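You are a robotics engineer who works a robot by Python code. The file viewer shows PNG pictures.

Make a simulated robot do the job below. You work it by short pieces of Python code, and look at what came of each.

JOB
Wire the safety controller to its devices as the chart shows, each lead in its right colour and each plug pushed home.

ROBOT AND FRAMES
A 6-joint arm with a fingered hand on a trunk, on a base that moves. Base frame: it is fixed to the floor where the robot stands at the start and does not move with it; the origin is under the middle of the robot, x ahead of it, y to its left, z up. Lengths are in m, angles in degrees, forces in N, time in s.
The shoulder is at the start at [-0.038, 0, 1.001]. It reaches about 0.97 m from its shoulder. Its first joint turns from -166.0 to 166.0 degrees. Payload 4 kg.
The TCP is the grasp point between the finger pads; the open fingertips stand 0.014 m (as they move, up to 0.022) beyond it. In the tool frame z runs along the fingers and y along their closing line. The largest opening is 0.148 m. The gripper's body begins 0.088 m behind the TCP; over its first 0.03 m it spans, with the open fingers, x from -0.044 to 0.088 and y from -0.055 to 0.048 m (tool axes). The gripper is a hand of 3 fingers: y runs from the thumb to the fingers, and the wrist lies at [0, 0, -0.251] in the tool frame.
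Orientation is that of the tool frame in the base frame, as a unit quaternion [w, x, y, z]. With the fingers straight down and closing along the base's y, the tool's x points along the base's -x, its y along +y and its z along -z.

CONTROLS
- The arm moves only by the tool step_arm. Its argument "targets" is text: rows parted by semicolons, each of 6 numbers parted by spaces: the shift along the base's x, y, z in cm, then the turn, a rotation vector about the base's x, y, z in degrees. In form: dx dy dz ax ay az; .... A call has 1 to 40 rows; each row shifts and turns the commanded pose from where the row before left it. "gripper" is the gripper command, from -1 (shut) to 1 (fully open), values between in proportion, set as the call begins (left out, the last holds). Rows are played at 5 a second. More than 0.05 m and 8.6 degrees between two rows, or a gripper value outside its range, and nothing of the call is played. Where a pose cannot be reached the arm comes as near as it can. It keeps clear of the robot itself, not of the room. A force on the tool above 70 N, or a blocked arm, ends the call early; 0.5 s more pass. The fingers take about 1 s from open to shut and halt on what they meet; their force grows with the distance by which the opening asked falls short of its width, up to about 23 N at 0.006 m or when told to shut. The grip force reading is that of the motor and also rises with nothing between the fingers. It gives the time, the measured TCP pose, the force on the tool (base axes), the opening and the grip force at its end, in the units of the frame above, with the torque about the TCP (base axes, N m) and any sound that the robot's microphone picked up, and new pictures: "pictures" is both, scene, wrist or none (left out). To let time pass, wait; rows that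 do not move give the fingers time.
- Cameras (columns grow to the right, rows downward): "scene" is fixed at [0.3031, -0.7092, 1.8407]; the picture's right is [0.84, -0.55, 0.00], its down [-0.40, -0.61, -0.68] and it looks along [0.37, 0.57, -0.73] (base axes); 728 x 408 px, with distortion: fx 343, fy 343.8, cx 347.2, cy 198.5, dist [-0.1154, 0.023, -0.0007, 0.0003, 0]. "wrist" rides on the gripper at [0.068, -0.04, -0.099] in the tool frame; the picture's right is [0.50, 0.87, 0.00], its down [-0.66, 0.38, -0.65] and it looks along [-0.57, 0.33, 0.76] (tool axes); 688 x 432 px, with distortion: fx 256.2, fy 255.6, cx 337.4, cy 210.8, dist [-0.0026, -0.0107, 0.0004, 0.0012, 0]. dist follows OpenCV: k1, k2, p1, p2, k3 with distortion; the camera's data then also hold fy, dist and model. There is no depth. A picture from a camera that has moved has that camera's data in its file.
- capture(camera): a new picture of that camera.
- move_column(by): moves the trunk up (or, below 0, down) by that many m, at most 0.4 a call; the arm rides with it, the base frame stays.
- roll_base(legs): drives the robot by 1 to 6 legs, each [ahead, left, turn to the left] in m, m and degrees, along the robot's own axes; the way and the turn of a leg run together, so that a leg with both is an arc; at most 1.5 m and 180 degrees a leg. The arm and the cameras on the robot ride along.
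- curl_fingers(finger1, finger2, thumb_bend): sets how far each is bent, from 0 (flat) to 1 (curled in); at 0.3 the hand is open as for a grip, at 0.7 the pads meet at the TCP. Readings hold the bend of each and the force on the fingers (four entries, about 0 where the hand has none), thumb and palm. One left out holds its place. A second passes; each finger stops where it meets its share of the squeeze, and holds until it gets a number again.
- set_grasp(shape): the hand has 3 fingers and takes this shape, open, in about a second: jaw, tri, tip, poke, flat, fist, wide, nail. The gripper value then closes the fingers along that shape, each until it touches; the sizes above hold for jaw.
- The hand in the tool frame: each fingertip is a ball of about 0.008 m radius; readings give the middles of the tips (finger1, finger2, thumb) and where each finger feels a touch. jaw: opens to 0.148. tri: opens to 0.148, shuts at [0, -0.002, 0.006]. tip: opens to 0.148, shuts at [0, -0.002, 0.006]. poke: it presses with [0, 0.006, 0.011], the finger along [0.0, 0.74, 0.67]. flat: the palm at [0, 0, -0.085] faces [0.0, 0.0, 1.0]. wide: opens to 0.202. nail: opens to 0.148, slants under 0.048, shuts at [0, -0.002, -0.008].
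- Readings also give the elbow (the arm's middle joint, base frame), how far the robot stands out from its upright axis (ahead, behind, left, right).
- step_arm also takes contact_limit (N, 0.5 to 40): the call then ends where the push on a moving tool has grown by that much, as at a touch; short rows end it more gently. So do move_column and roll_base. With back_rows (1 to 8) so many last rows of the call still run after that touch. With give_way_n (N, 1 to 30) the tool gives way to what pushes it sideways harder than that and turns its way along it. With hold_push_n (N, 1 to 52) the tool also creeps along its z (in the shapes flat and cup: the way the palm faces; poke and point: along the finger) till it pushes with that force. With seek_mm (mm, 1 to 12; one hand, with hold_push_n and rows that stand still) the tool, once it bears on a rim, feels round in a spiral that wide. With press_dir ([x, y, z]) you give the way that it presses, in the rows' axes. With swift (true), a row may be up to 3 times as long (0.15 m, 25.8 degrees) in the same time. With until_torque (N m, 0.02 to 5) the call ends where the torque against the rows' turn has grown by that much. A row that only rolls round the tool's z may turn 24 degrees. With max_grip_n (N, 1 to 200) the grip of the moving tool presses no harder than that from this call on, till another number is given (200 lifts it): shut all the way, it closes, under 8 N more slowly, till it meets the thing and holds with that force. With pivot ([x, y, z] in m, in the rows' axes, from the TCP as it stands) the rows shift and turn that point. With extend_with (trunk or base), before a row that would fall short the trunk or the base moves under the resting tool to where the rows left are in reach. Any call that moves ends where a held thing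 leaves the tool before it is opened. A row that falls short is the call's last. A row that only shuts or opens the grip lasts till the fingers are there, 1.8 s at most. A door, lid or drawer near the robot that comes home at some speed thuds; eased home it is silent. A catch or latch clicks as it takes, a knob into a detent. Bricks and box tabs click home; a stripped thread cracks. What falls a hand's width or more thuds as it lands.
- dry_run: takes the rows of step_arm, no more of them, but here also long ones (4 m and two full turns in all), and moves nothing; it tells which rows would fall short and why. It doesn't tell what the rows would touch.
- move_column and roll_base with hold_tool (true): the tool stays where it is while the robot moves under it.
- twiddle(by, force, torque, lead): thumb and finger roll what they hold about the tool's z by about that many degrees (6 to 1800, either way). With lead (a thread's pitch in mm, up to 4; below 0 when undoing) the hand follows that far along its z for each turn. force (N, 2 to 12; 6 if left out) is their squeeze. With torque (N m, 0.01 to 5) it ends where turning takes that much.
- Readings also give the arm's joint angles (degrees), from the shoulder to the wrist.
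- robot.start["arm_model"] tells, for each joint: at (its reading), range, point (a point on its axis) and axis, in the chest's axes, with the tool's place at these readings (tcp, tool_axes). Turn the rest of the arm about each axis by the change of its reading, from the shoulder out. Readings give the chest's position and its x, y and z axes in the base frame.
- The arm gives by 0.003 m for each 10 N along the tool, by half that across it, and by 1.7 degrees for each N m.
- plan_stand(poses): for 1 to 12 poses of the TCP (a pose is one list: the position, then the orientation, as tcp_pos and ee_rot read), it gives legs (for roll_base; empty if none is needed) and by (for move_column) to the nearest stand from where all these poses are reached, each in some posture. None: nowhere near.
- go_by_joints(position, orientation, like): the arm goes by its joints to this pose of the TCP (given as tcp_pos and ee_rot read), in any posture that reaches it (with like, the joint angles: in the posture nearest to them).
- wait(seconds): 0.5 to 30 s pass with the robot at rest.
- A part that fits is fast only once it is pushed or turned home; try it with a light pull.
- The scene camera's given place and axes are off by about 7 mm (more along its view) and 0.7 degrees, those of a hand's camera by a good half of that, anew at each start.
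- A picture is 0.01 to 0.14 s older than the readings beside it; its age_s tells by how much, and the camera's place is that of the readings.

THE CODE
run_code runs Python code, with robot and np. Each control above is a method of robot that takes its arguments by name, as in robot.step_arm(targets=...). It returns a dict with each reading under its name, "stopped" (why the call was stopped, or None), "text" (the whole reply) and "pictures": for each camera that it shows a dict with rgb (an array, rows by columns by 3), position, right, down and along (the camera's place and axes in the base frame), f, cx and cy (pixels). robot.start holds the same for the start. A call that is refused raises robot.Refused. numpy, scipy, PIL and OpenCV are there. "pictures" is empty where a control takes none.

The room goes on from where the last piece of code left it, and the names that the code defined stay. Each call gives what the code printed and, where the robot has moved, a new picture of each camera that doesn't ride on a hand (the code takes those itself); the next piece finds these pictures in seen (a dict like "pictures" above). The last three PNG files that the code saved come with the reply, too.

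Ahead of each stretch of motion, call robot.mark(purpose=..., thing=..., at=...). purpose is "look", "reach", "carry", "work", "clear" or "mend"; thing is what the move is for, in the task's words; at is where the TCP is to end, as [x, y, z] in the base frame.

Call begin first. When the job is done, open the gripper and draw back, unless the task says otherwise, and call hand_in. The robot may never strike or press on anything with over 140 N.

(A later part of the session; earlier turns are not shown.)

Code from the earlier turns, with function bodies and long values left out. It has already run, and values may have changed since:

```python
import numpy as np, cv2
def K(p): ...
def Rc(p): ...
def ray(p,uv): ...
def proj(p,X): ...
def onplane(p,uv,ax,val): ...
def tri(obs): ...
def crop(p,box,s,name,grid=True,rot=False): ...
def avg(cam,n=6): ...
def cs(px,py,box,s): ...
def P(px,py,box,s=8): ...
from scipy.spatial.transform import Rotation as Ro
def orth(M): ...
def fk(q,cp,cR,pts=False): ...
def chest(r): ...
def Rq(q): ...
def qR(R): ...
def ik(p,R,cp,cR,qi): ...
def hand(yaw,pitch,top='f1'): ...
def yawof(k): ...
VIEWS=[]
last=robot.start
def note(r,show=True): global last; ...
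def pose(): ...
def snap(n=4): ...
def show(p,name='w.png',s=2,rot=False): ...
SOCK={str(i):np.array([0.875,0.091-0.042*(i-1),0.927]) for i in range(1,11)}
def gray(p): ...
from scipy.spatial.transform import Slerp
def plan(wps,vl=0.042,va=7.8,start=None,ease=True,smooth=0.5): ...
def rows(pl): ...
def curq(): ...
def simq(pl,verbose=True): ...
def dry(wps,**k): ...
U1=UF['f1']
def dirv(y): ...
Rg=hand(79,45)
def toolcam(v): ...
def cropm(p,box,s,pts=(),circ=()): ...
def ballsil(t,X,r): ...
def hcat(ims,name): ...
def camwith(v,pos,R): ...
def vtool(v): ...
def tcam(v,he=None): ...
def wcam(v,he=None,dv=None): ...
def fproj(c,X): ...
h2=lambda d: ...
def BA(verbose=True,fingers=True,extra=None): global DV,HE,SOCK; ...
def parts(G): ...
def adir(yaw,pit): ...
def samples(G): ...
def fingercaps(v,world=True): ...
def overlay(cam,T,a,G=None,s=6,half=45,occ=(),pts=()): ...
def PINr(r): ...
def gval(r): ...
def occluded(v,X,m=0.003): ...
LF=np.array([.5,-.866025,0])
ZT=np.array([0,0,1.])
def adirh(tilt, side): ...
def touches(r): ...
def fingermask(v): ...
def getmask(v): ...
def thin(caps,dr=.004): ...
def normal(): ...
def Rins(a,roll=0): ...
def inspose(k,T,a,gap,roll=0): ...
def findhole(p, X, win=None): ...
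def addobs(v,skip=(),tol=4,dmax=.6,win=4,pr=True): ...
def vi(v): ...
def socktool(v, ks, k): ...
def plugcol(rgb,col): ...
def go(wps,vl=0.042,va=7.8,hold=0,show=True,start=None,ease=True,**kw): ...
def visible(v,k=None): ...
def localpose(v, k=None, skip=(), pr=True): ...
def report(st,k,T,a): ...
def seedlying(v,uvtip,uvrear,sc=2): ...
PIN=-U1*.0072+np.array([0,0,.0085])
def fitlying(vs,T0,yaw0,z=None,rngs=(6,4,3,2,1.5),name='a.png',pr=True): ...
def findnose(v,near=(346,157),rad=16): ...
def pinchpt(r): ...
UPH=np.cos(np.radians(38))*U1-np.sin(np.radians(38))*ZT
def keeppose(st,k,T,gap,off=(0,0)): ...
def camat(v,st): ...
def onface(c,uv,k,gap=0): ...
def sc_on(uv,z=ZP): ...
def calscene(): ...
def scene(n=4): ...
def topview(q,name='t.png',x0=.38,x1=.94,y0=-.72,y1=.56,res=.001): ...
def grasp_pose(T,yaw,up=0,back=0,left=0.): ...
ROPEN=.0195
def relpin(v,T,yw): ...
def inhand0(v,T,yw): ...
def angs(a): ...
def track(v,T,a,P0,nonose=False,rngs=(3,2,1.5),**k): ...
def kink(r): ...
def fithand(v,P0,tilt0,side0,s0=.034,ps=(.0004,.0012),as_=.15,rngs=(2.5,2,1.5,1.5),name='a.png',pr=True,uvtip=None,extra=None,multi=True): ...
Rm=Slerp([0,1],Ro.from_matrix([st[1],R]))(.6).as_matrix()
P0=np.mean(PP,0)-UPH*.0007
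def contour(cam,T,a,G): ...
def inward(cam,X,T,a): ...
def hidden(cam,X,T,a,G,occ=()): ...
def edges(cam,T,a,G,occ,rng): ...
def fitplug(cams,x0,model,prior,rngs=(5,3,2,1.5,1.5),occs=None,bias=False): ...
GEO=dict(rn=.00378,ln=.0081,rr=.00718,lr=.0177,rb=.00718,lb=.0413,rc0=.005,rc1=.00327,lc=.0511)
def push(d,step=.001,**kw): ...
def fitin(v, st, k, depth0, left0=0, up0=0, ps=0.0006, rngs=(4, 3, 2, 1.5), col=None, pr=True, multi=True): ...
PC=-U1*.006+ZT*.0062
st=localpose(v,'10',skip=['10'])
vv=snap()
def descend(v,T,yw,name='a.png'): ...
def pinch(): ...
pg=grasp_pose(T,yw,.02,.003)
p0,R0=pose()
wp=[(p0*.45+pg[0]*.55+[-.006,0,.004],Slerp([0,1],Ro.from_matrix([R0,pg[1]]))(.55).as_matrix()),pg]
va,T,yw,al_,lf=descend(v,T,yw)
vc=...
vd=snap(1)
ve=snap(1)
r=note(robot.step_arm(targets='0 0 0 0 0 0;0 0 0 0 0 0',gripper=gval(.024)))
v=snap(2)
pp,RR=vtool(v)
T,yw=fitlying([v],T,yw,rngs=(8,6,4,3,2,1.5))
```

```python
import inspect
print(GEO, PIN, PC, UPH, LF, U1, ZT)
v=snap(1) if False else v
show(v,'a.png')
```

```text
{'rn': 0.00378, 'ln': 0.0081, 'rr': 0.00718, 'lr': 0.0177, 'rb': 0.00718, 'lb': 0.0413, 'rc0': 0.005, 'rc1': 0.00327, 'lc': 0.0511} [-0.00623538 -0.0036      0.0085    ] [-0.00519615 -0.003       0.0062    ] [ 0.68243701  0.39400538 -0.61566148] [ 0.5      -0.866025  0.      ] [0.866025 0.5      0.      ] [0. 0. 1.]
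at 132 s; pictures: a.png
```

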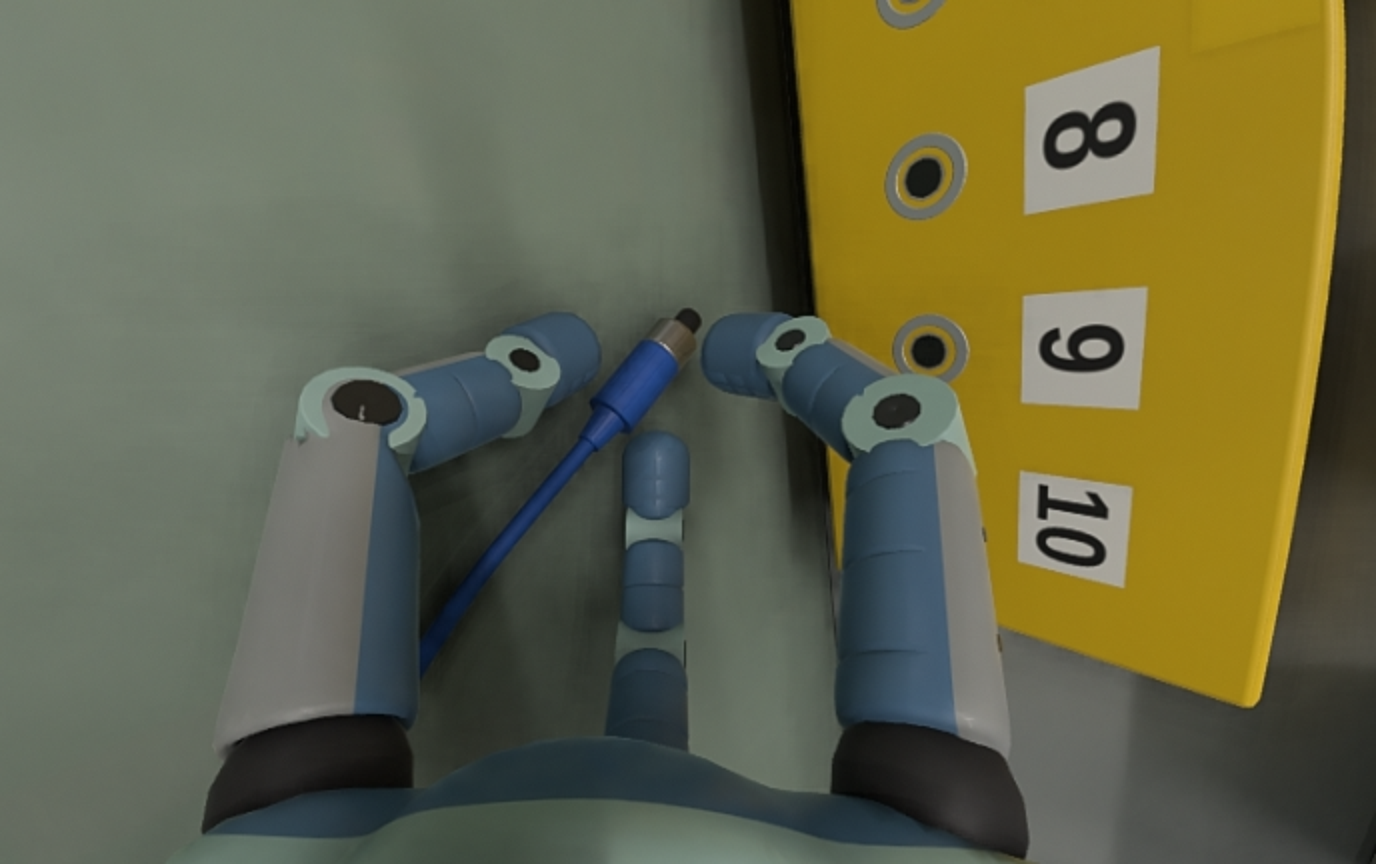

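```python
SP=.045
robot.mark(purpose='mend',thing='blue lead plug',at=list(map(float,grasp_pose(T,yw)[0])))
r=go([grasp_pose(T,yw,.003,back=-.008),grasp_pose(T,yw,.002)],vl=.006,start=vtool(v))
r=note(robot.curl_fingers(finger1=.60,finger2=.65,thumb_bend=.65))
v=snap(2);pp,RR=vtool(v);tw=pp+v['tips']@RR.T;print(tw.round(4))
T,yw=fitlying([v],T,yw);relpin(v,T,yw)
for nm,t in zip(('f1','f2','th'),tw): print(nm,'s %.1f left %.1f up %.1f'%(-(t-T)@dirv(yw)*1e3,(t-T)@dirv(yw+90)*1e3,(t-T)[2]*1e3))
```

```text
stop: None | t 133.1 tcp [0.8273, -0.2414, 0.8715] F [1.5, 0.3, 5.3] T [-0.06, -0.06, 0.0] bend [0.62, 0.62, 0.61] ff [0.1, 3.4, 0.0, 0.0, 0.9, 0.0] q [14.7, 20.6, 0.0, 87.5, 71.1, 40.6, -33.2]
    ['touch: [-, [-0.0263, 0.0116, 0.0105], [-0.0042, -0.0263, 0.0157]]', "joints allow a turn about the tool's z of: [200.0, -140.0]"]
    err mm [ 0.8  0.5 -0.5] deg [-0.03 -0.3  -0.05]
stop: None | t 134.3 tcp [0.8265, -0.2428, 0.87] F [-0.2, 0.0, 0.0] T [0.01, -0.02, 0.01] bend [0.6, 0.65, 0.65] ff [0.0, 0.1, 0.1, 0.0, 0.0, 0.0] q [14.7, 20.7, 0.0, 87.4, 71.0, 40.6, -33.1]
    ['mean force: [0.15, -0.36, 1.32]']
[[ 0.8453 -0.2319  0.887 ]
 [ 0.8344 -0.2548  0.8586]
 [ 0.8188 -0.2299  0.8604]]
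plug tip [ 0.8657 -0.2155] yaw 32.5 73 71
along 0.0446 left 0.0014
f1 s 26.1 left -2.9 up 30.0
f2 s 47.6 left -16.3 up 1.6
th s 47.3 left 13.1 up 3.4
at 135 s; pictures: scene, a.png
```

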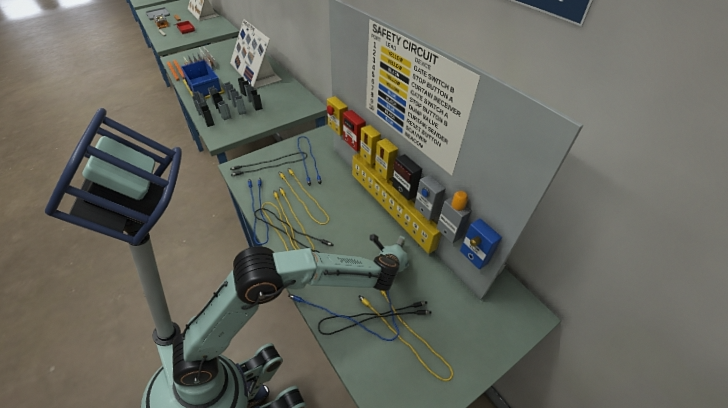

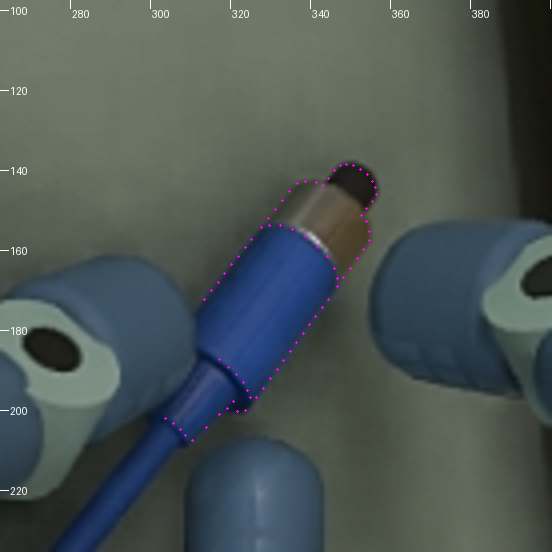

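```python
d=dirv(yw+90)*.0014+dirv(yw)*.0003+[0,0,-.003]
r=note(robot.step_arm(targets='%.3f %.3f %.3f 0 0 0;0 0 0 0 0 0'%tuple(d*100)))
r=note(robot.curl_fingers(finger2=.72,thumb_bend=.72));kink(r)
v=snap(2);pp,RR=vtool(v);tw=pp+v['tips']@RR.T;print(tw.round(4))
T,yw=fitlying([v],T,yw);relpin(v,T,yw)
def tiprel(tw,T,yw):
    for nm,t in zip(('f1','f2','th'),tw): print(nm,'s %.1f left %.1f up %.1f'%(-(t-T)@dirv(yw)*1e3,(t-T)@dirv(yw+90)*1e3,(t-T)[2]*1e3))
tiprel(tw,T,yw)
```

```text
stop: None | t 136.3 tcp [0.826, -0.2427, 0.8699] F [1.3, -0.8, 6.1] T [-0.03, -0.06, 0.04] bend [0.6, 0.65, 0.65] ff [0.0, 3.0, 0.0, 0.0, 2.5, 0.1] q [14.7, 20.6, 0.0, 87.8, 71.5, 40.4, -33.7]
    ['touch: [-, [-0.021, 0.0087, 0.0116], [-0.0046, -0.0183, 0.0153]]', "joints allow a turn about the tool's z of: [200.0, -140.0]"]
stop: None | t 137.6 tcp [0.8257, -0.2424, 0.8701] F [-0.5, -0.3, 4.8] T [0.0, -0.04, 0.01] bend [0.6, 0.67, 0.69] ff [0.0, 3.1, 0.0, 0.0, 3.1, 0.1] q [14.7, 20.6, 0.0, 87.8, 71.5, 40.5, -33.7]
    ['mean force: [-0.47, -0.37, 4.86]', 'touch: [-, [-0.0173, 0.0034, 0.0117], [-0.0043, -0.014, 0.0158]]']
   kink f2 102 thumb 80 mean 91 tips [[0.0228, 0.0128, 0.0061], [-0.0108, 0.0052, 0.0069], [0.0001, -0.0132, 0.0076]] open 0.0206 grip 3.1
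[[ 0.8436 -0.2322  0.8868]
 [ 0.8315 -0.25    0.8599]
 [ 0.8211 -0.2313  0.8606]]
plug tip [ 0.8677 -0.2162] yaw 30.9 63 61
along 0.0474 left 0.0005
f1 s 28.9 left -1.4 up 29.8
f2 s 48.4 left -10.5 up 2.9
th s 47.7 left 10.9 up 3.6
at 138 s; pictures: scene, a.png
```

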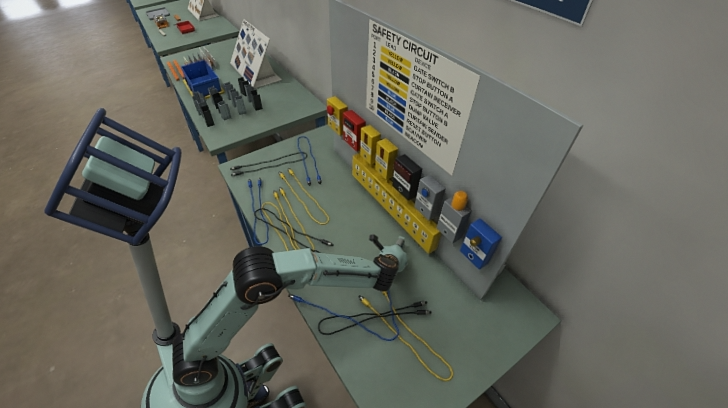

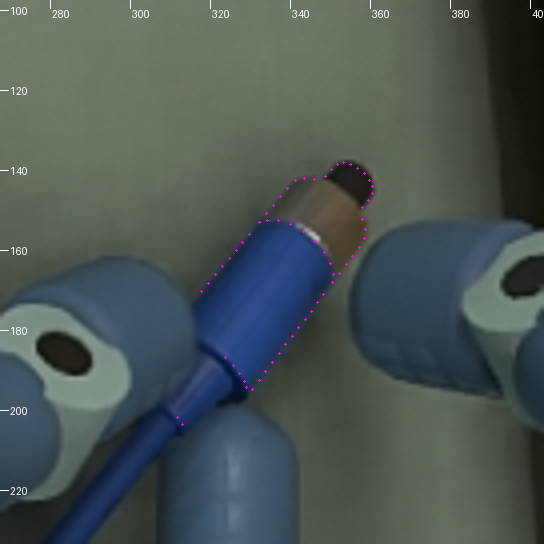

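```python
robot.mark(purpose='carry',thing='blue lead plug',at=[0.83,-0.26,0.92])
r=note(robot.step_arm(targets='0 0 .4 0 0 0;0 0 .6 0 0 0;0 0 .6 0 0 0;0 0 .4 0 0 0'));kink(r)
v=snap(2);show(v,'b.png')
T0,a0=inhand0(VIEWS[-2],T,yw);print(T0,angs(a0),fproj(tcam(v),T0))
P0=pinchpt(r);print(P0)
Th,ah,im=fithand(v,P0-UPH*.0007,*angs(a0),s0=.046,uvtip=findnose(v,fproj(tcam(v),T0)[0],20))
```

```text
stop: stopped in row 4: the held thing left the tool; the commanded pose is now the measured one | t 138.8 tcp [0.827, -0.2406, 0.875] F [-0.7, 0.9, 0.4] T [0.01, -0.03, 0.01] bend [0.6, 0.65, 0.69] ff [0.0, 0.1, 0.0, 0.0, 0.1, 0.0] q [14.6, 20.2, 0.0, 87.4, 70.3, 40.8, -32.2]
    ["joints allow a turn about the tool's z of: [200.0, -140.0]", 'stopped in row 4: the held thing left the tool; the commanded pose is now the measured one']
[0.01777411 0.00977    0.04720323] (np.float64(37.818558031815805), np.float64(0.012911814664796463)) [[355.43582103 143.14005128]]
Traceback (most recent call last):
  File "code81", line 5, in <module>
    P0=pinchpt(r);print(P0)
  File "code45", line 7, in pinchpt
    tc=touches(r);return (np.array(tc[1])+tc[2])/2
                                   ~~^^^
TypeError: 'NoneType' object is not subscriptable
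at 139 s; pictures: scene, b.png
```

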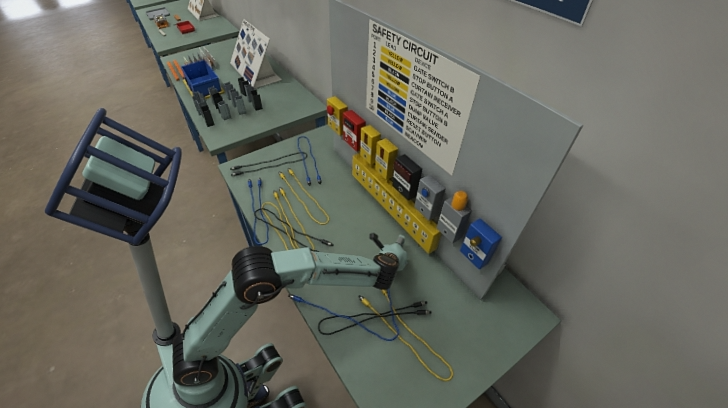

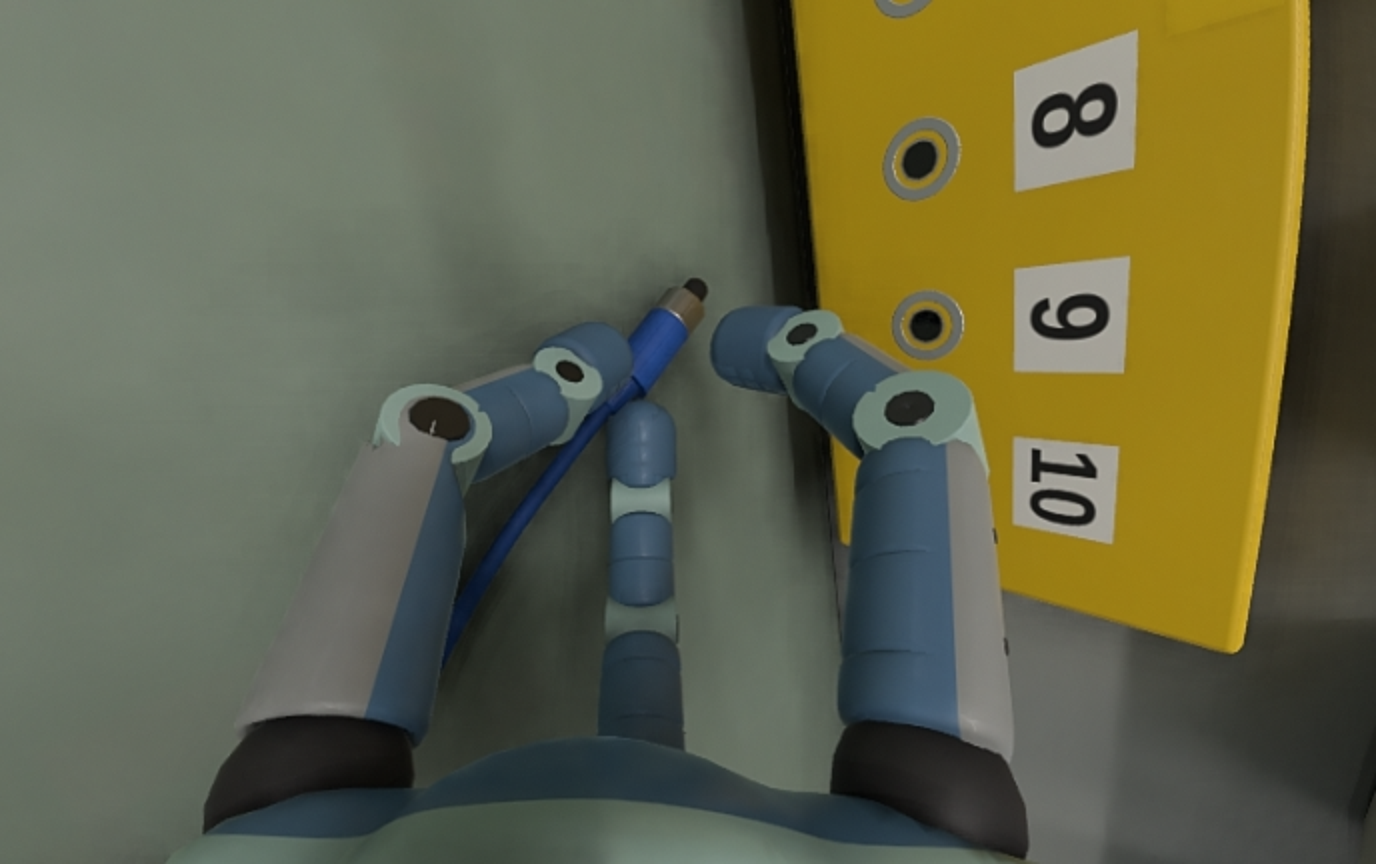

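```python
T,yw=fitlying([v],T,yw,name=None);relpin(v,T,yw)
robot.mark(purpose='mend',thing='blue lead plug',at=list(map(float,grasp_pose(T,yw)[0])))
r=go([grasp_pose(T,yw,.005)],vl=.006,start=vtool(v),gripper=gval(.0185),max_grip_n=16,hold=2)
v=snap(2);pp,RR=vtool(v);tw=pp+v['tips']@RR.T;T,yw=fitlying([v],T,yw);relpin(v,T,yw);tiprel(tw,T,yw)
```

```text
plug tip [ 0.8677 -0.2139] yaw 32.2 58 56
along 0.0469 left 0.0003
stop: None | t 139.5 tcp [0.8275, -0.2387, 0.8748] F [-0.6, 0.2, -0.1] T [-0.01, 0.01, 0.01] bend [0.64, 0.65, 0.64] ff [0.0, 0.0, 0.0, 0.1, 0.1, 0.0] q [14.7, 20.8, 0.0, 86.4, 69.9, 41.7, -32.3]
    ['mean force: [0.08, -0.24, 0.13]', "joints allow a turn about the tool's z of: [200.0, -140.0]"]
    err mm [-0.4  0.8 -0.2] deg [ 0.16 -0.07 -0.21]
plug tip [ 0.8668 -0.2144] yaw 32.5 67 66
along 0.0438 left 0.0007
f1 s 30.2 left -1.7 up 28.5
f2 s 47.3 left -16.6 up 6.3
th s 46.6 left 15.8 up 7.1
at 140 s; pictures: scene, a.png
```

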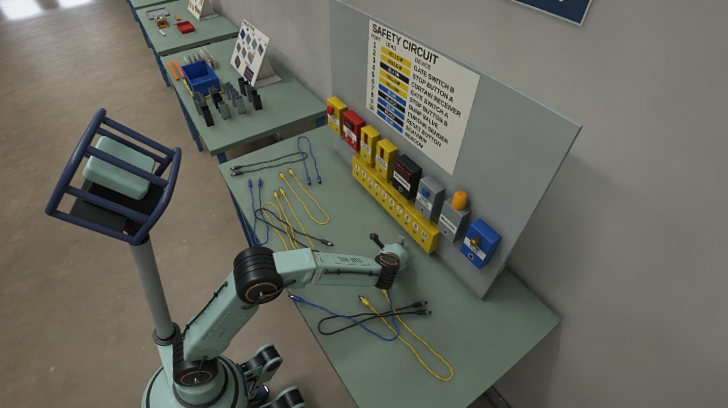

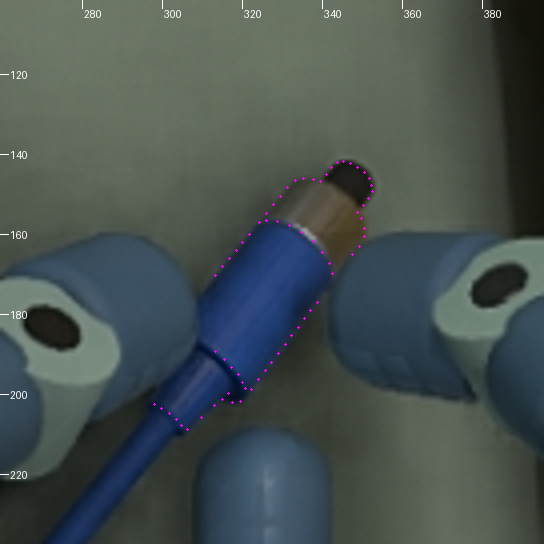

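```python
r=go([grasp_pose(T,yw,-.004)],vl=.006,start=vtool(v),hold=1)
r=note(robot.step_arm(targets=';'.join(['0 0 0 0 0 0']*4),gripper=gval(.0105),max_grip_n=6));kink(r)
v=snap(2);pp,RR=vtool(v);tw=pp+v['tips']@RR.T;T,yw=fitlying([v],T,yw);relpin(v,T,yw);tiprel(tw,T,yw)
```

```text
stop: None | t 140.6 tcp [0.8248, -0.2394, 0.8689] F [0.6, 0.7, 6.5] T [0.01, 0.0, 0.01] bend [0.64, 0.65, 0.64] ff [0.1, 2.6, 0.1, 0.0, 3.5, 0.0] q [14.9, 21.2, 0.0, 86.9, 70.8, 42.1, -34.2]
    ['touch: [-, [-0.0228, 0.0091, 0.0109], [-0.0053, -0.0192, 0.0139]]', "joints allow a turn about the tool's z of: [200.0, -140.0]"]
    err mm [-2.4  0.8  2.9] deg [ 0.09 -0.13  0.15]
stop: None | t 141.5 tcp [0.8253, -0.2401, 0.8679] F [-0.2, -0.5, 1.8] T [0.0, -0.02, 0.0] bend [0.7, 0.69, 0.67] ff [2.7, 2.9, 0.0, 0.0, 2.8, 0.0] q [14.9, 21.3, 0.0, 87.0, 70.9, 42.1, -34.4]
    ['mean force: [-0.03, 0.15, 3.35]', 'touch: [[0.0046, 0.0038, 0.0117], [-0.0066, 0.0008, 0.0073], [-0.0034, -0.0061, 0.0077]]', "joints allow a turn about the tool's z of: [200.0, -140.0]"]
   kink f2 15 thumb 20 mean 17 tips [[0.0078, 0.0047, 0.004], [-0.009, 0.0074, 0.0058], [0.0002, -0.0108, 0.0053]] open 0.0107 grip 4.1
plug tip [ 0.8656 -0.2118] yaw 34.4 44 44
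along 0.0465 left -0.0006
f1 s 40.0 left -0.4 up 14.5
f2 s 47.0 left -10.4 up 2.5
th s 47.5 left 9.9 up 2.8
at 142 s; pictures: scene, a.png
```

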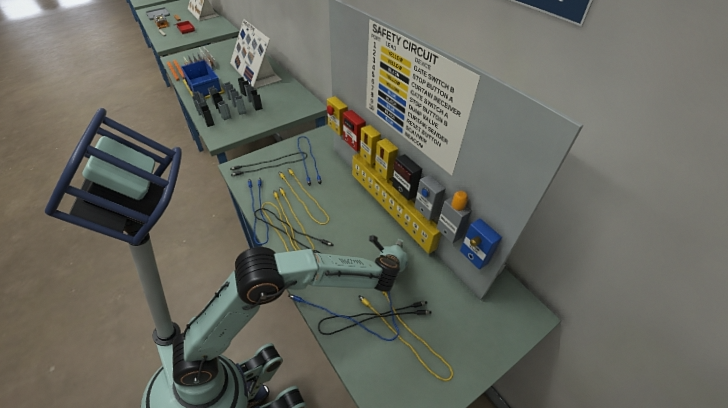

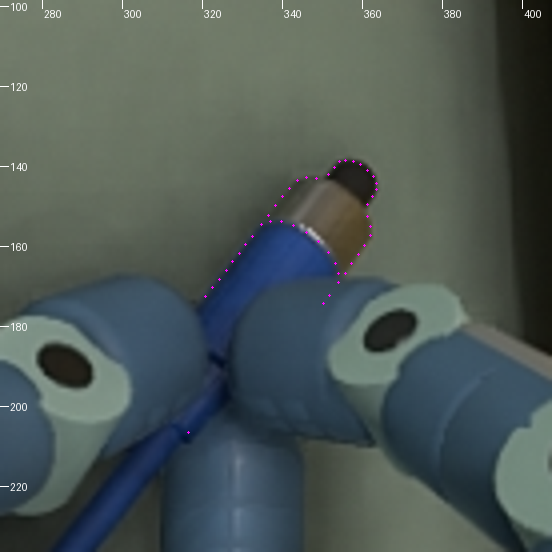

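```python
r=note(robot.curl_fingers(finger1=0.63));kink(r)
robot.mark(purpose='carry',thing='blue lead plug',at=[0.83,-0.26,0.92])
r=note(robot.step_arm(targets='0 0 .4 0 0 0;0 0 .6 0 0 0;0 0 .6 0 0 0;0 0 .4 0 0 0'));kink(r)
vprev=v;v=snap(2);show(v,'b.png')
T0,a0=inhand0(vprev,T,yw);print(T0,angs(a0),fproj(tcam(v),T0))
if touches(r):
    P0=pinchpt(r);print(P0)
    Th,ah,im=fithand(v,P0-UPH*.0007,*angs(a0),s0=.046,uvtip=findnose(v,fproj(tcam(v),T0)[0],20))
```

```text
stop: None | t 142.4 tcp [0.8253, -0.24, 0.8676] F [-0.9, -0.2, 1.3] T [0.02, 0.03, 0.0] bend [0.68, 0.69, 0.67] ff [0.0, 2.7, 0.0, 0.0, 3.4, 0.0] q [14.9, 21.3, 0.0, 87.0, 70.8, 42.1, -34.3]
    ['mean force: [-0.38, -0.12, 1.22]', 'touch: [-, [-0.0057, 0.0025, 0.006], [-0.0033, -0.0071, 0.0079]]']
   kink f2 -2 thumb 27 mean 13 tips [[0.0122, 0.0061, 0.0037], [-0.009, 0.0074, 0.0058], [0.0002, -0.0108, 0.0053]] open 0.0067 grip 3.4
stop: None | t 143.7 tcp [0.8271, -0.2387, 0.8859] F [0.5, 0.9, 0.0] T [-0.01, -0.01, 0.01] bend [0.67, 0.69, 0.67] ff [0.0, 2.6, 0.0, 0.1, 2.7, 0.1] q [15.0, 20.0, 0.0, 85.6, 68.0, 43.1, -30.6]
    ['touch: [-, [-0.0056, 0.0013, 0.0055], [-0.0031, -0.0059, 0.0076]]', "joints allow a turn about the tool's z of: [200.0, -140.0]"]
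   kink f2 -1 thumb 16 mean 8 tips [[0.0122, 0.0061, 0.0037], [-0.009, 0.0074, 0.0058], [0.0002, -0.0108, 0.0053]] open 0.0067 grip 2.5
[0.01960328 0.01052528 0.04445891] (np.float64(37.88344398953897), np.float64(1.5520167463637442)) [[358.30470721 143.39832943]]
[-0.00435 -0.0023   0.00655]
tip tool [0.0245 0.0238 0.048 ] uv [379.5 144.5] tilt 39.7 side -7.6 s 0.0568 pinch-axis l 0.7 h -3.5 sc 9.6 20 bias [-0.09]
at 144 s; pictures: scene, b.png, a.png
```

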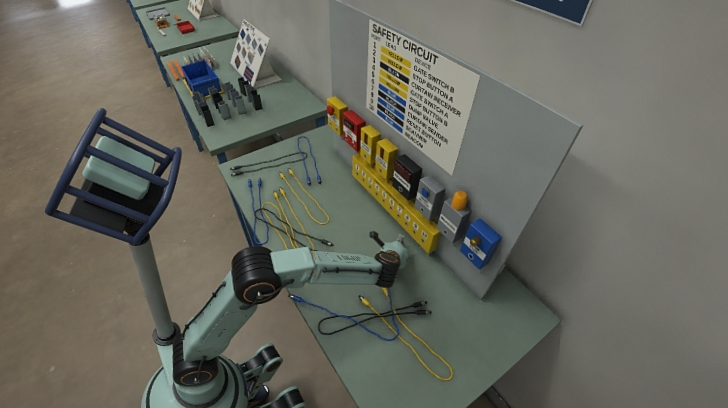

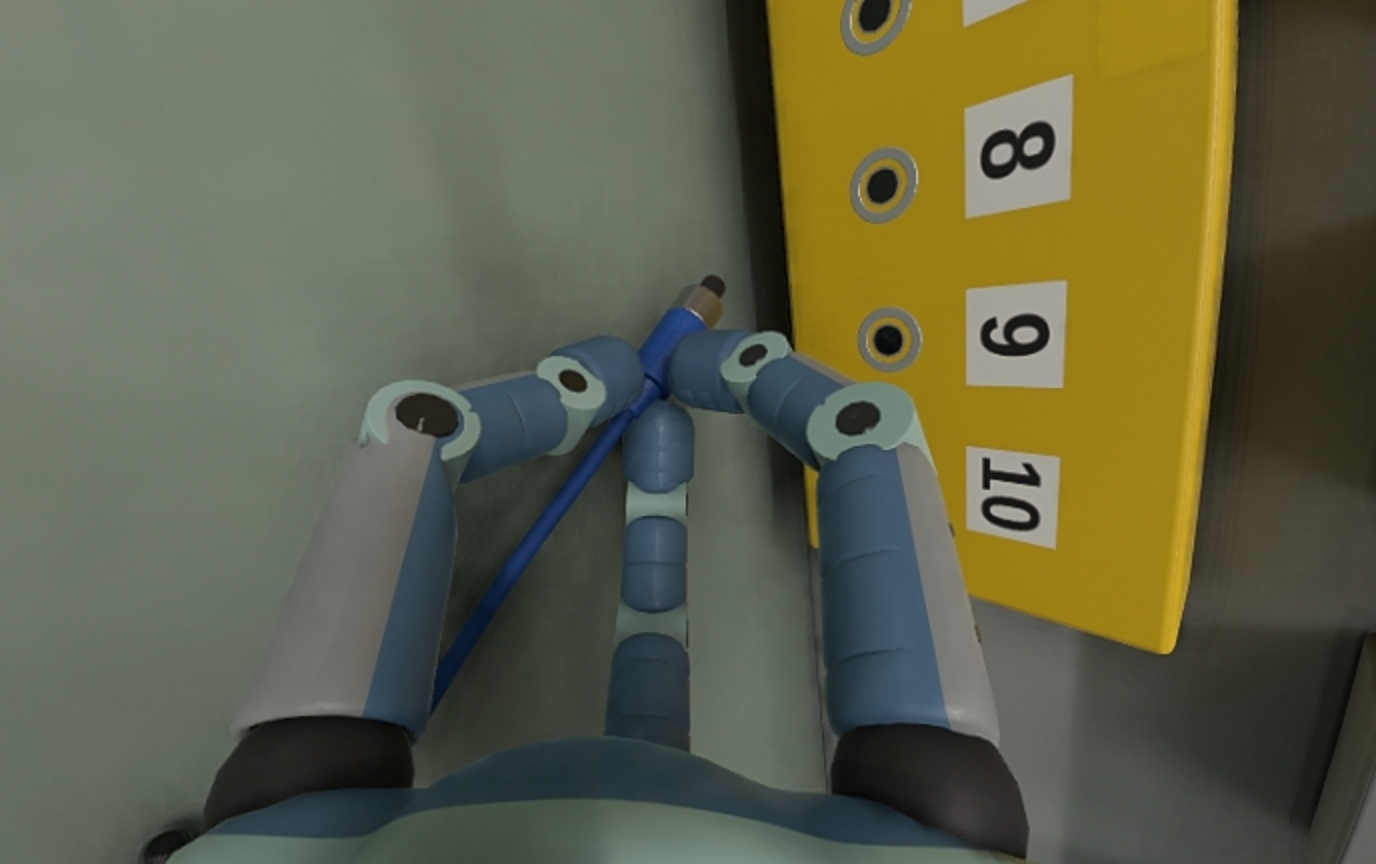

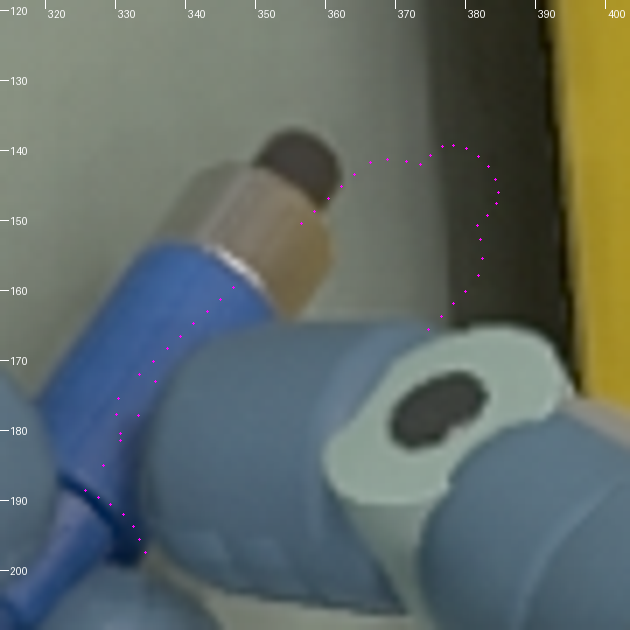

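```python
Th,ah,im0=fithand(v,P0-UPH*.0007,*angs(a0),s0=.046,uvtip=np.array([357.,142]),name=None)
r=note(robot.curl_fingers(finger1=0.58,finger2=.85,thumb_bend=.85));kink(r)
v=snap(2)
P0=pinchpt(r);print(P0)
Th,ah,im=track(v,Th,ah,P0-UPH*.0005);hcat([im0,im],'a.png')
```

```text
tip tool [0.0201 0.0091 0.0443] uv [356.9 141.8] tilt 36.9 side 3.1 s 0.0464 pinch-axis l 0.2 h 0.5 sc 54.0 60 bias [-0.17]
stop: None | t 145.5 tcp [0.8271, -0.2387, 0.8859] F [0.5, -0.6, -0.7] T [0.01, 0.02, 0.02] bend [0.65, 0.69, 0.68] ff [0.1, 4.2, 0.0, 0.0, 3.9, 0.0] q [15.0, 20.0, 0.0, 85.6, 68.1, 43.1, -30.6]
    ['mean force: [-0.32, -0.09, -0.26]', 'touch: [-, [-0.0056, 0.0031, 0.0061], [-0.0032, -0.0043, 0.0062]]']
   kink f2 12 thumb 16 mean 14 tips [[0.016, 0.0097, 0.0038], [-0.0079, 0.0087, 0.0051], [0.0004, -0.0097, 0.0037]] open 0.0095 grip 3.7
[-0.0044  -0.0006   0.00615]
tip tool [0.0206 0.0093 0.0446] uv [357.5 141.1] tilt 36.9 side 4.8 s 0.0469 pinch-axis l 0.0 h 1.4 sc 56.8 63 bias [-0.16]
at 146 s; pictures: scene, a.png
```

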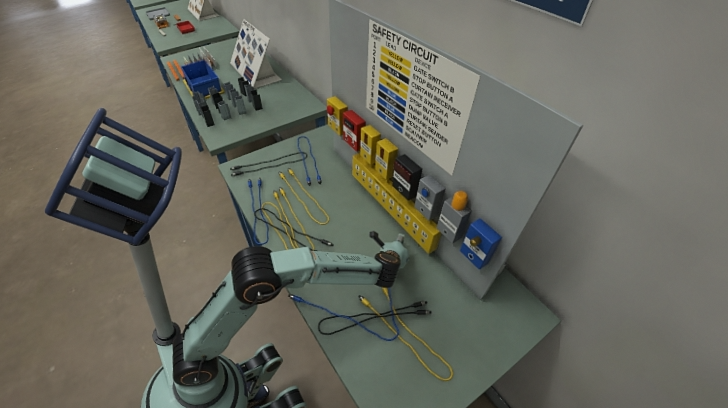

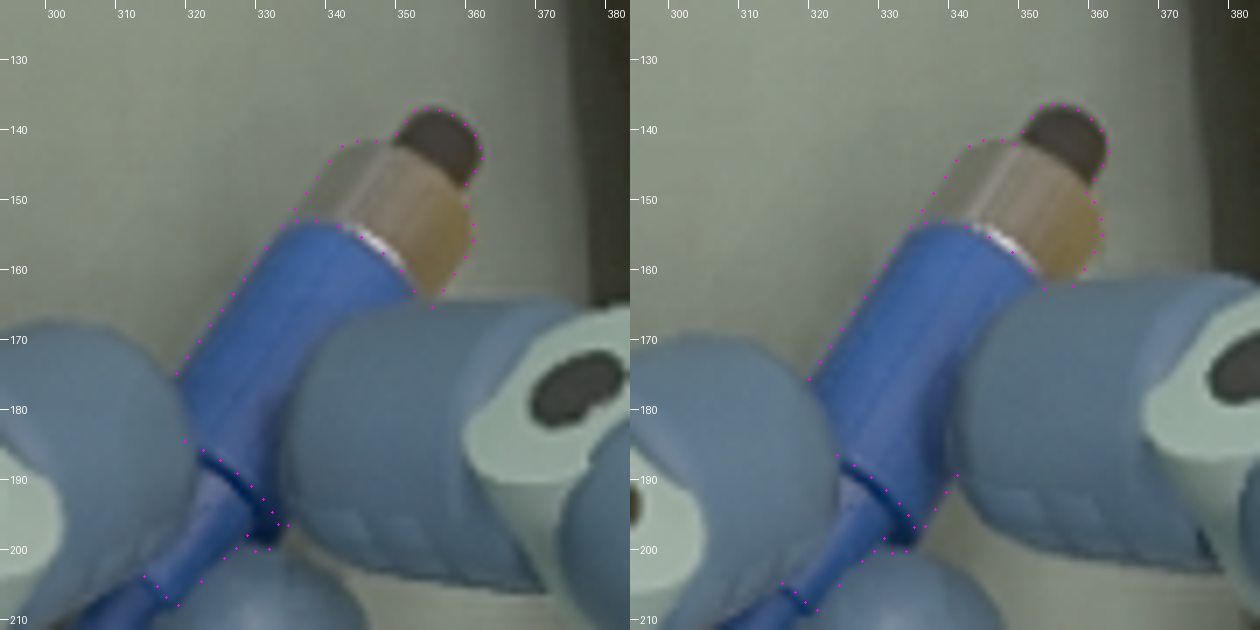

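```python
k=10
print([kk for kk in SOCK])
pg,Rg=inspose(k,Th,ah,.007);pm,Rm=inspose(k,Th,ah,.016)
robot.mark(purpose='carry',thing='blue lead plug to port 10',at=list(map(float,pg)))
r=go([(pm,Rm),(pg,Rg)],vl=.02,va=7,start=vtool(v),hold=1);kink(r)
v=snap(3);P0=pinchpt(r)
Th,ah,im=track(v,Th,ah,P0-UPH*.0007);st=localpose(v,k);report(st,k,Th,ah);im.save('a.png')
```

```text
['1', '2', '3', '4', '5', '6', '7', '8', '9', '10', 'stopA', 'stopB', 'gateA', 'gateB', 'sender', 'receiver', 'scanner', 'reset', 'beacon', 'valve']
Traceback (most recent call last):
  File "code86", line 3, in <module>
    pg,Rg=inspose(k,Th,ah,.007);pm,Rm=inspose(k,Th,ah,.016)
          ~~~~~~~^^^^^^^^^^^^^^
  File "code27", line 10, in inspose
    R=Rins(a,roll);return SOCK[k]-normal()*gap-R@T,R
                          ~~~~^^^
KeyError: 10
at 146 s; pictures: none, as the robot has not moved
```

```python
k='10'
pg,Rg=inspose(k,Th,ah,.007);pm,Rm=inspose(k,Th,ah,.016)
robot.mark(purpose='carry',thing='blue lead plug to port 10',at=list(map(float,pg)))
r=go([(pm,Rm),(pg,Rg)],vl=.02,va=7,start=vtool(v),hold=1);kink(r)
v=snap(3);P0=pinchpt(r)
Th,ah,im=track(v,Th,ah,P0-UPH*.0007);st=localpose(v,k);report(st,k,Th,ah);im.save('a.png')
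```

```text
stop: None | t 147.7 tcp [0.8408, -0.2751, 0.9245] F [0.4, 0.1, -0.6] T [0.02, -0.01, 0.02] bend [0.64, 0.69, 0.68] ff [0.1, 3.6, 0.0, 0.1, 3.4, 0.0] q [3.1, 12.4, 0.0, 92.0, -24.2, 9.4, 83.1]
    ['touch: [-, [-0.0071, 0.0019, 0.0068], [-0.0033, -0.0046, 0.0072]]', "joints allow a turn about the tool's z of: [90.0, -260.0]"]
    err mm [ 1.3 -0.4 -0. ] deg [-0.04  0.26  0.14]
   kink f2 27 thumb 23 mean 25 tips [[0.0173, 0.0107, 0.0046], [-0.0079, 0.0087, 0.0051], [0.0004, -0.0097, 0.0037]] open 0.0107 grip 3.8
tip tool [0.0222 0.0073 0.0438] uv [356.4 138.1] tilt 38.3 side 7.8 s 0.0467 pinch-axis l 0.2 h 0.1 sc 55.0 66 bias [-0.13]
holes ['9', '10', 'beacon', 'valve'] shift [ 0.1 -0.8 -0.2] [ 0.04 -0.06 -0.02] maxres 2.3
nose rel. hole: in -5.7 left 2.2 up -0.4 mm; axis left 3.1 up 1.2 deg
at 148 s; pictures: scene, a.png
```

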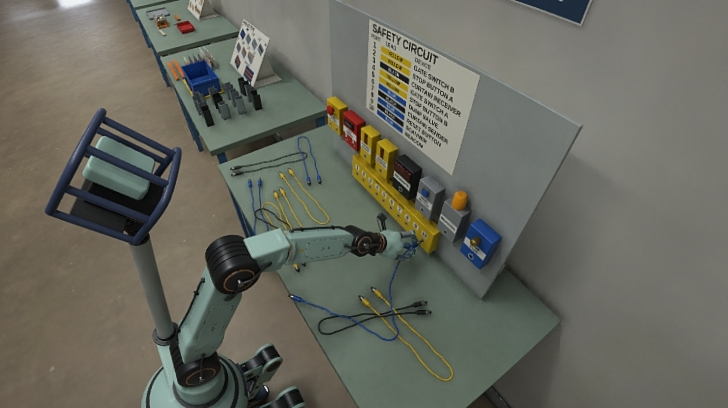

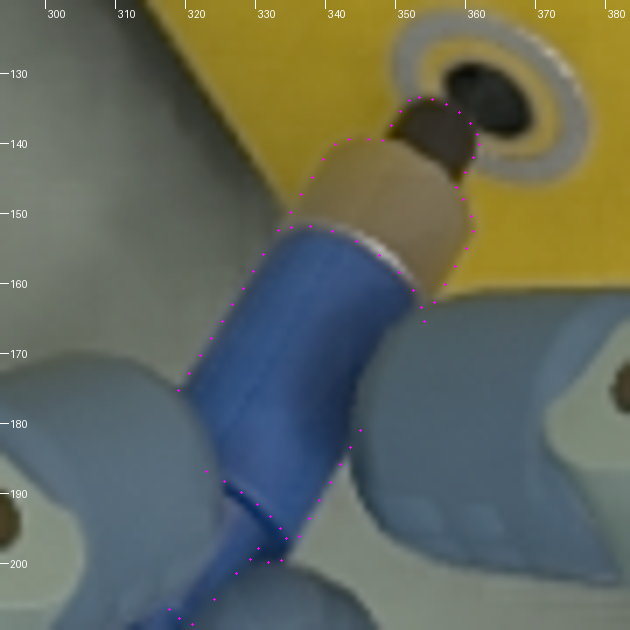

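```python
robot.mark(purpose='work',thing='blue lead plug into port 10',at=list(map(float,inspose(k,Th,ah,-.008)[0])))
r=go([inspose(k,Th,ah,.003)],vl=.004,va=3,start=st,hold=1);kink(r)
v=snap(2);P0=pinchpt(r)
Th,ah,im=track(v,Th,ah,P0-UPH*.001,nonose=True);st=localpose(v,k,skip=(k,));e=report(st,k,Th,ah)
ims=[im]
if abs(e[1])<.0015 and abs(e[2])<.0015:
    r=go([keeppose(st,k,Th,.001),keeppose(st,k,Th,-.006)],vl=.0015,start=st,ease=False,contact_limit=3);kink(r)
    v=snap(2);st=localpose(v,k,skip=(k,));e=report(st,k,Th,ah)
    Tw,aw,x,im=fitin(v,st,k,e[0]);ims.append(im)
hcat(ims,'a.png')
```

```text
stop: None | t 149.5 tcp [0.8448, -0.274, 0.9253] F [0.3, 0.1, -0.3] T [-0.04, 0.02, 0.02] bend [0.64, 0.69, 0.68] ff [0.1, 3.4, 0.0, 0.0, 3.3, 0.0] q [1.1, 13.2, 0.0, 90.1, -42.5, 14.3, 101.6]
    ['touch: [-, [-0.0066, 0.0017, 0.0056], [-0.0034, -0.0059, 0.0069]]', "joints allow a turn about the tool's z of: [70.0, -270.0]"]
    err mm [0.9 0.3 0.6] deg [-0.01 -0.05  0.16]
   kink f2 18 thumb 31 mean 24 tips [[0.0173, 0.0107, 0.0046], [-0.0079, 0.0087, 0.0051], [0.0004, -0.0097, 0.0037]] open 0.0106 grip 3.5
tip tool [0.0229 0.0069 0.0429] uv [356.6 137.5] tilt 38.5 side 7.8 s 0.0469 pinch-axis l 0.3 h -0.6 sc 43.5 51 bias [-0.2]
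holes ['9', 'beacon', 'valve'] shift [-0.1  0.8 -0.6] [ 0.04 -0.02 -0.03] maxres 0.8
nose rel. hole: in -4.2 left 0.7 up 1.7 mm; axis left 0.1 up 0.3 deg
at 150 s; pictures: scene, a.png
```

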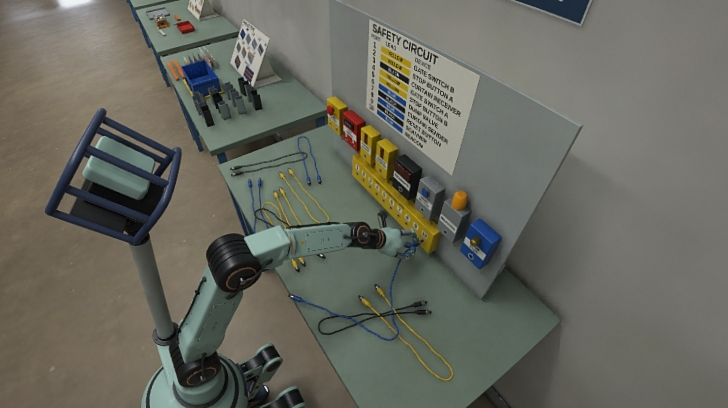

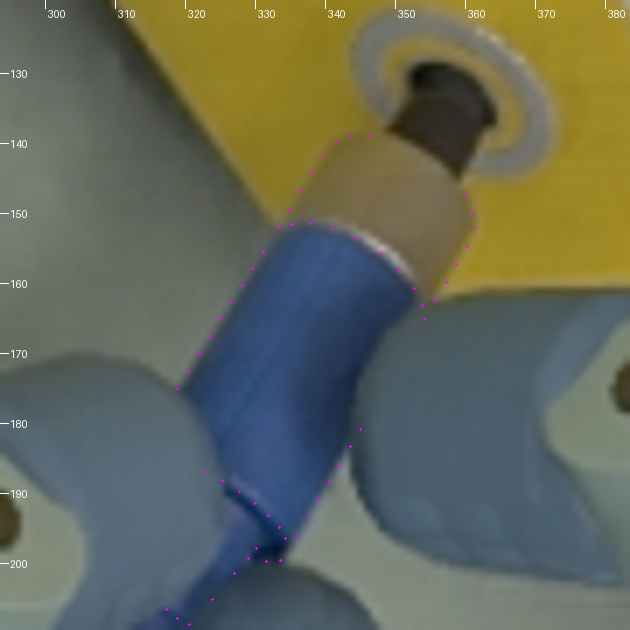

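```python
rayd=Th-tcam(v)['position'];rayd/=np.linalg.norm(rayd)
Th=Th+rayd*.0014;e=report(st,k,Th,ah)
r=go([keeppose(st,k,Th,.0015),keeppose(st,k,Th,-.007)],vl=.0015,start=st,ease=False,contact_limit=3);kink(r)
v=snap(2);st=localpose(v,k,skip=(k,));e=report(st,k,Th,ah)
Tw,aw,x,im=fitin(v,st,k,e[0]);im.save('a.png')
```

```text
nose rel. hole: in -3.4 left -0.1 up 0.8 mm; axis left 0.1 up 0.3 deg
stop: stopped in row 7: the force on the tool changed by as much as was asked; the commanded pose now lies on the row's line, as far along as the tool got | t 154.0 tcp [0.8479, -0.2753, 0.9245] F [-1.4, -0.1, -0.6] T [0.04, 0.02, 0.02] bend [0.64, 0.69, 0.68] ff [0.1, 3.1, 0.0, 0.0, 3.3, 0.0] q [1.0, 13.9, 0.0, 89.1, -41.5, 14.5, 100.6]
    ['touch: [-, [-0.0075, 0.0023, 0.0072], [-0.0036, -0.0034, 0.0063]]', "joints allow a turn about the tool's z of: [70.0, -270.0]", "stopped in row 7: the force on the tool changed by as much as was asked; the commanded pose now lies on the row's line, as far along as the tool got"]
    err mm [-5.6 -0.7 -0.2] deg [-0.04  0.01  0.09]
   kink f2 25 thumb 15 mean 20 tips [[0.0173, 0.0107, 0.0046], [-0.0092, 0.008, 0.0045], [-0.0009, -0.0082, 0.0039]] open 0.0103 grip 3.7
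holes ['9', 'beacon', 'valve'] shift [-0.6 -0.7 -0.6] [ 0.02 -0.01 -0.03] maxres 0.7
nose rel. hole: in 1.6 left -0.0 up 0.2 mm; axis left 0.1 up 0.4 deg
in socket: depth 1.4 left 0.0 up 0.1 mm, axis left 1.0 up 2.1, sc 41.5 n 48
   f1 s 32.2 left 1.9 up 23.4  to face 31.7
   f2 s 49.4 left -8.6 up 6.0  to face 48.1
   th s 47.7 left 9.4 up 3.7  to face 46.6
at 154 s; pictures: scene, a.png
```

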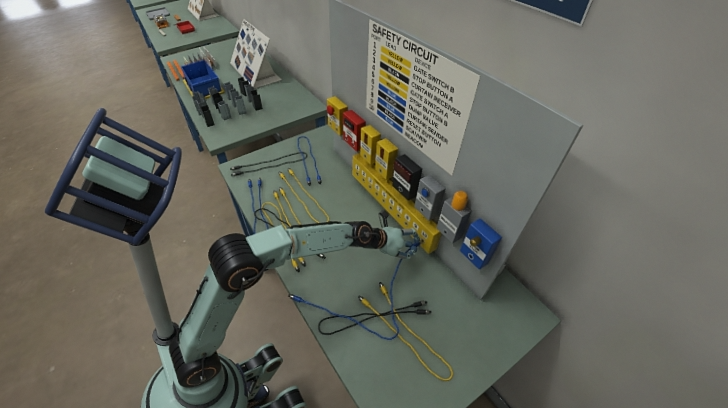

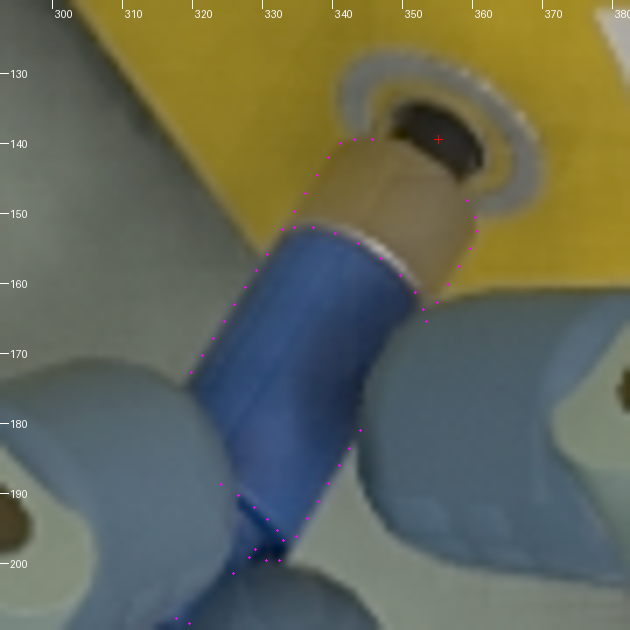

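```python
r=push(.008,.002,contact_limit=8);kink(r)
v=snap(2);st=localpose(v,k,skip=(k,));e=report(st,k,Th,ah)
Tw,aw,x,im=fitin(v,st,k,min(e[0],.008)-.001);im.save('a.png')
```

```text
stop: stopped in row 4: the force on the tool changed by as much as was asked; the commanded pose now lies on the row's line, as far along as the tool got | t 158.1 tcp [0.8507, -0.2739, 0.9249] F [-2.7, -0.3, 0.4] T [0.0, 0.04, -0.03] bend [0.61, 0.69, 0.68] ff [0.0, 3.0, 0.1, 0.1, 4.3, 0.1] q [1.0, 14.4, 0.0, 88.1, -40.2, 15.2, 99.3]
    ['touch: [-, [-0.0085, 0.0016, 0.0076], [-0.0006, -0.0052, 0.0082]]', "joints allow a turn about the tool's z of: [70.0, -270.0]", "stopped in row 4: the force on the tool changed by as much as was asked; the commanded pose now lies on the row's line, as far along as the tool got"]
   kink f2 38 thumb 27 mean 32 tips [[0.0215, 0.0136, 0.0046], [-0.0086, 0.0075, 0.0048], [-0.0009, -0.0082, 0.0039]] open 0.0152 grip 3.9
holes ['9', 'beacon', 'valve'] shift [-0.3  0.7 -0.2] [ 0.03 -0.01 -0.01] maxres 0.7
nose rel. hole: in 4.3 left 0.3 up -0.6 mm; axis left -0.0 up 0.1 deg
in socket: depth 3.8 left 0.1 up -0.3 mm, axis left 2.1 up 4.8, sc 42.4 n 48
   f1 s 27.2 left 2.0 up 28.1  to face 25.7
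   f2 s 48.4 left -6.8 up 7.9  to face 44.8
   th s 47.0 left 10.4 up 5.5  to face 43.9
at 159 s; pictures: scene, a.png
```

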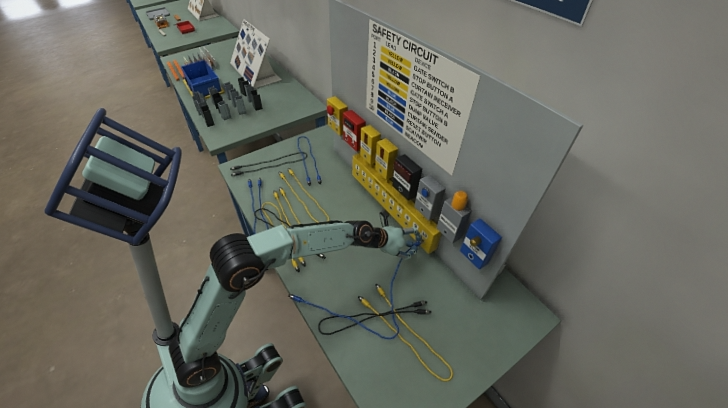

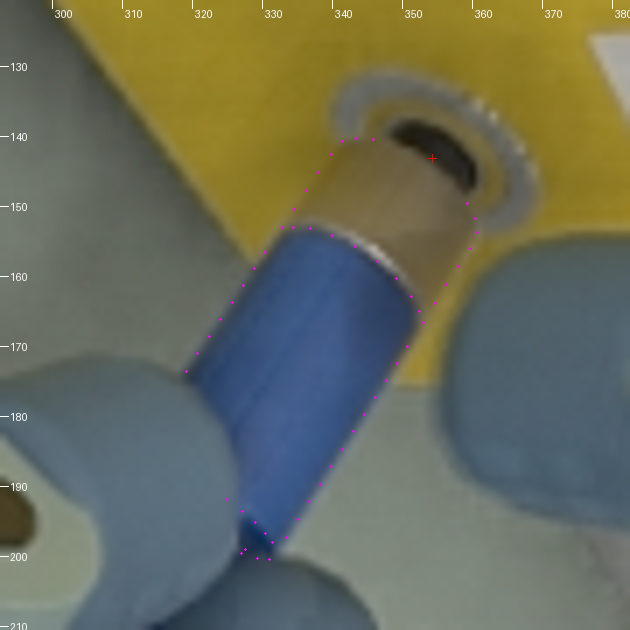

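```python
r=push(.012,.003,contact_limit=16);kink(r)
v=snap(2);st=localpose(v,k,skip=(k,));e=report(st,k,Th,ah)
Tw,aw,x,im=fitin(v,st,k,min(e[0],.008)-.001);im.save('a.png')
```

```text
stop: None | t 161.7 tcp [0.8571, -0.2739, 0.9269] F [-16.8, 0.6, 0.4] T [-0.01, 0.13, -0.02] bend [0.57, 0.68, 0.68] ff [0.0, 8.1, 0.1, 0.1, 11.4, 0.0] q [0.9, 15.6, 0.0, 85.8, -37.4, 16.5, 96.5]
    ['touch: [-, [-0.0094, 0.0028, 0.0105], [-0.0013, -0.0063, 0.0087]]', "joints allow a turn about the tool's z of: [80.0, -270.0]", 'heard: snap']
   kink f2 52 thumb 46 mean 49 tips [[0.0269, 0.016, 0.0063], [-0.0102, 0.0066, 0.0045], [-0.0006, -0.0087, 0.0038]] open 0.0217 grip 10.0
holes ['9', 'beacon', 'valve'] shift [-0.7 -0.7 -0.9] [0.03 0.01 0.  ] maxres 0.9
nose rel. hole: in 10.6 left 0.5 up 0.8 mm; axis left -0.1 up -0.2 deg
in socket: depth 8.6 left -0.2 up -0.2 mm, axis left 0.7 up 4.5, sc 43.0 n 50
   f1 s 20.4 left 2.3 up 32.0  to face 14.3
   f2 s 48.1 left -7.3 up 7.4  to face 39.9
   th s 45.6 left 10.6 up 6.3  to face 37.6
at 162 s; pictures: scene, a.png
```

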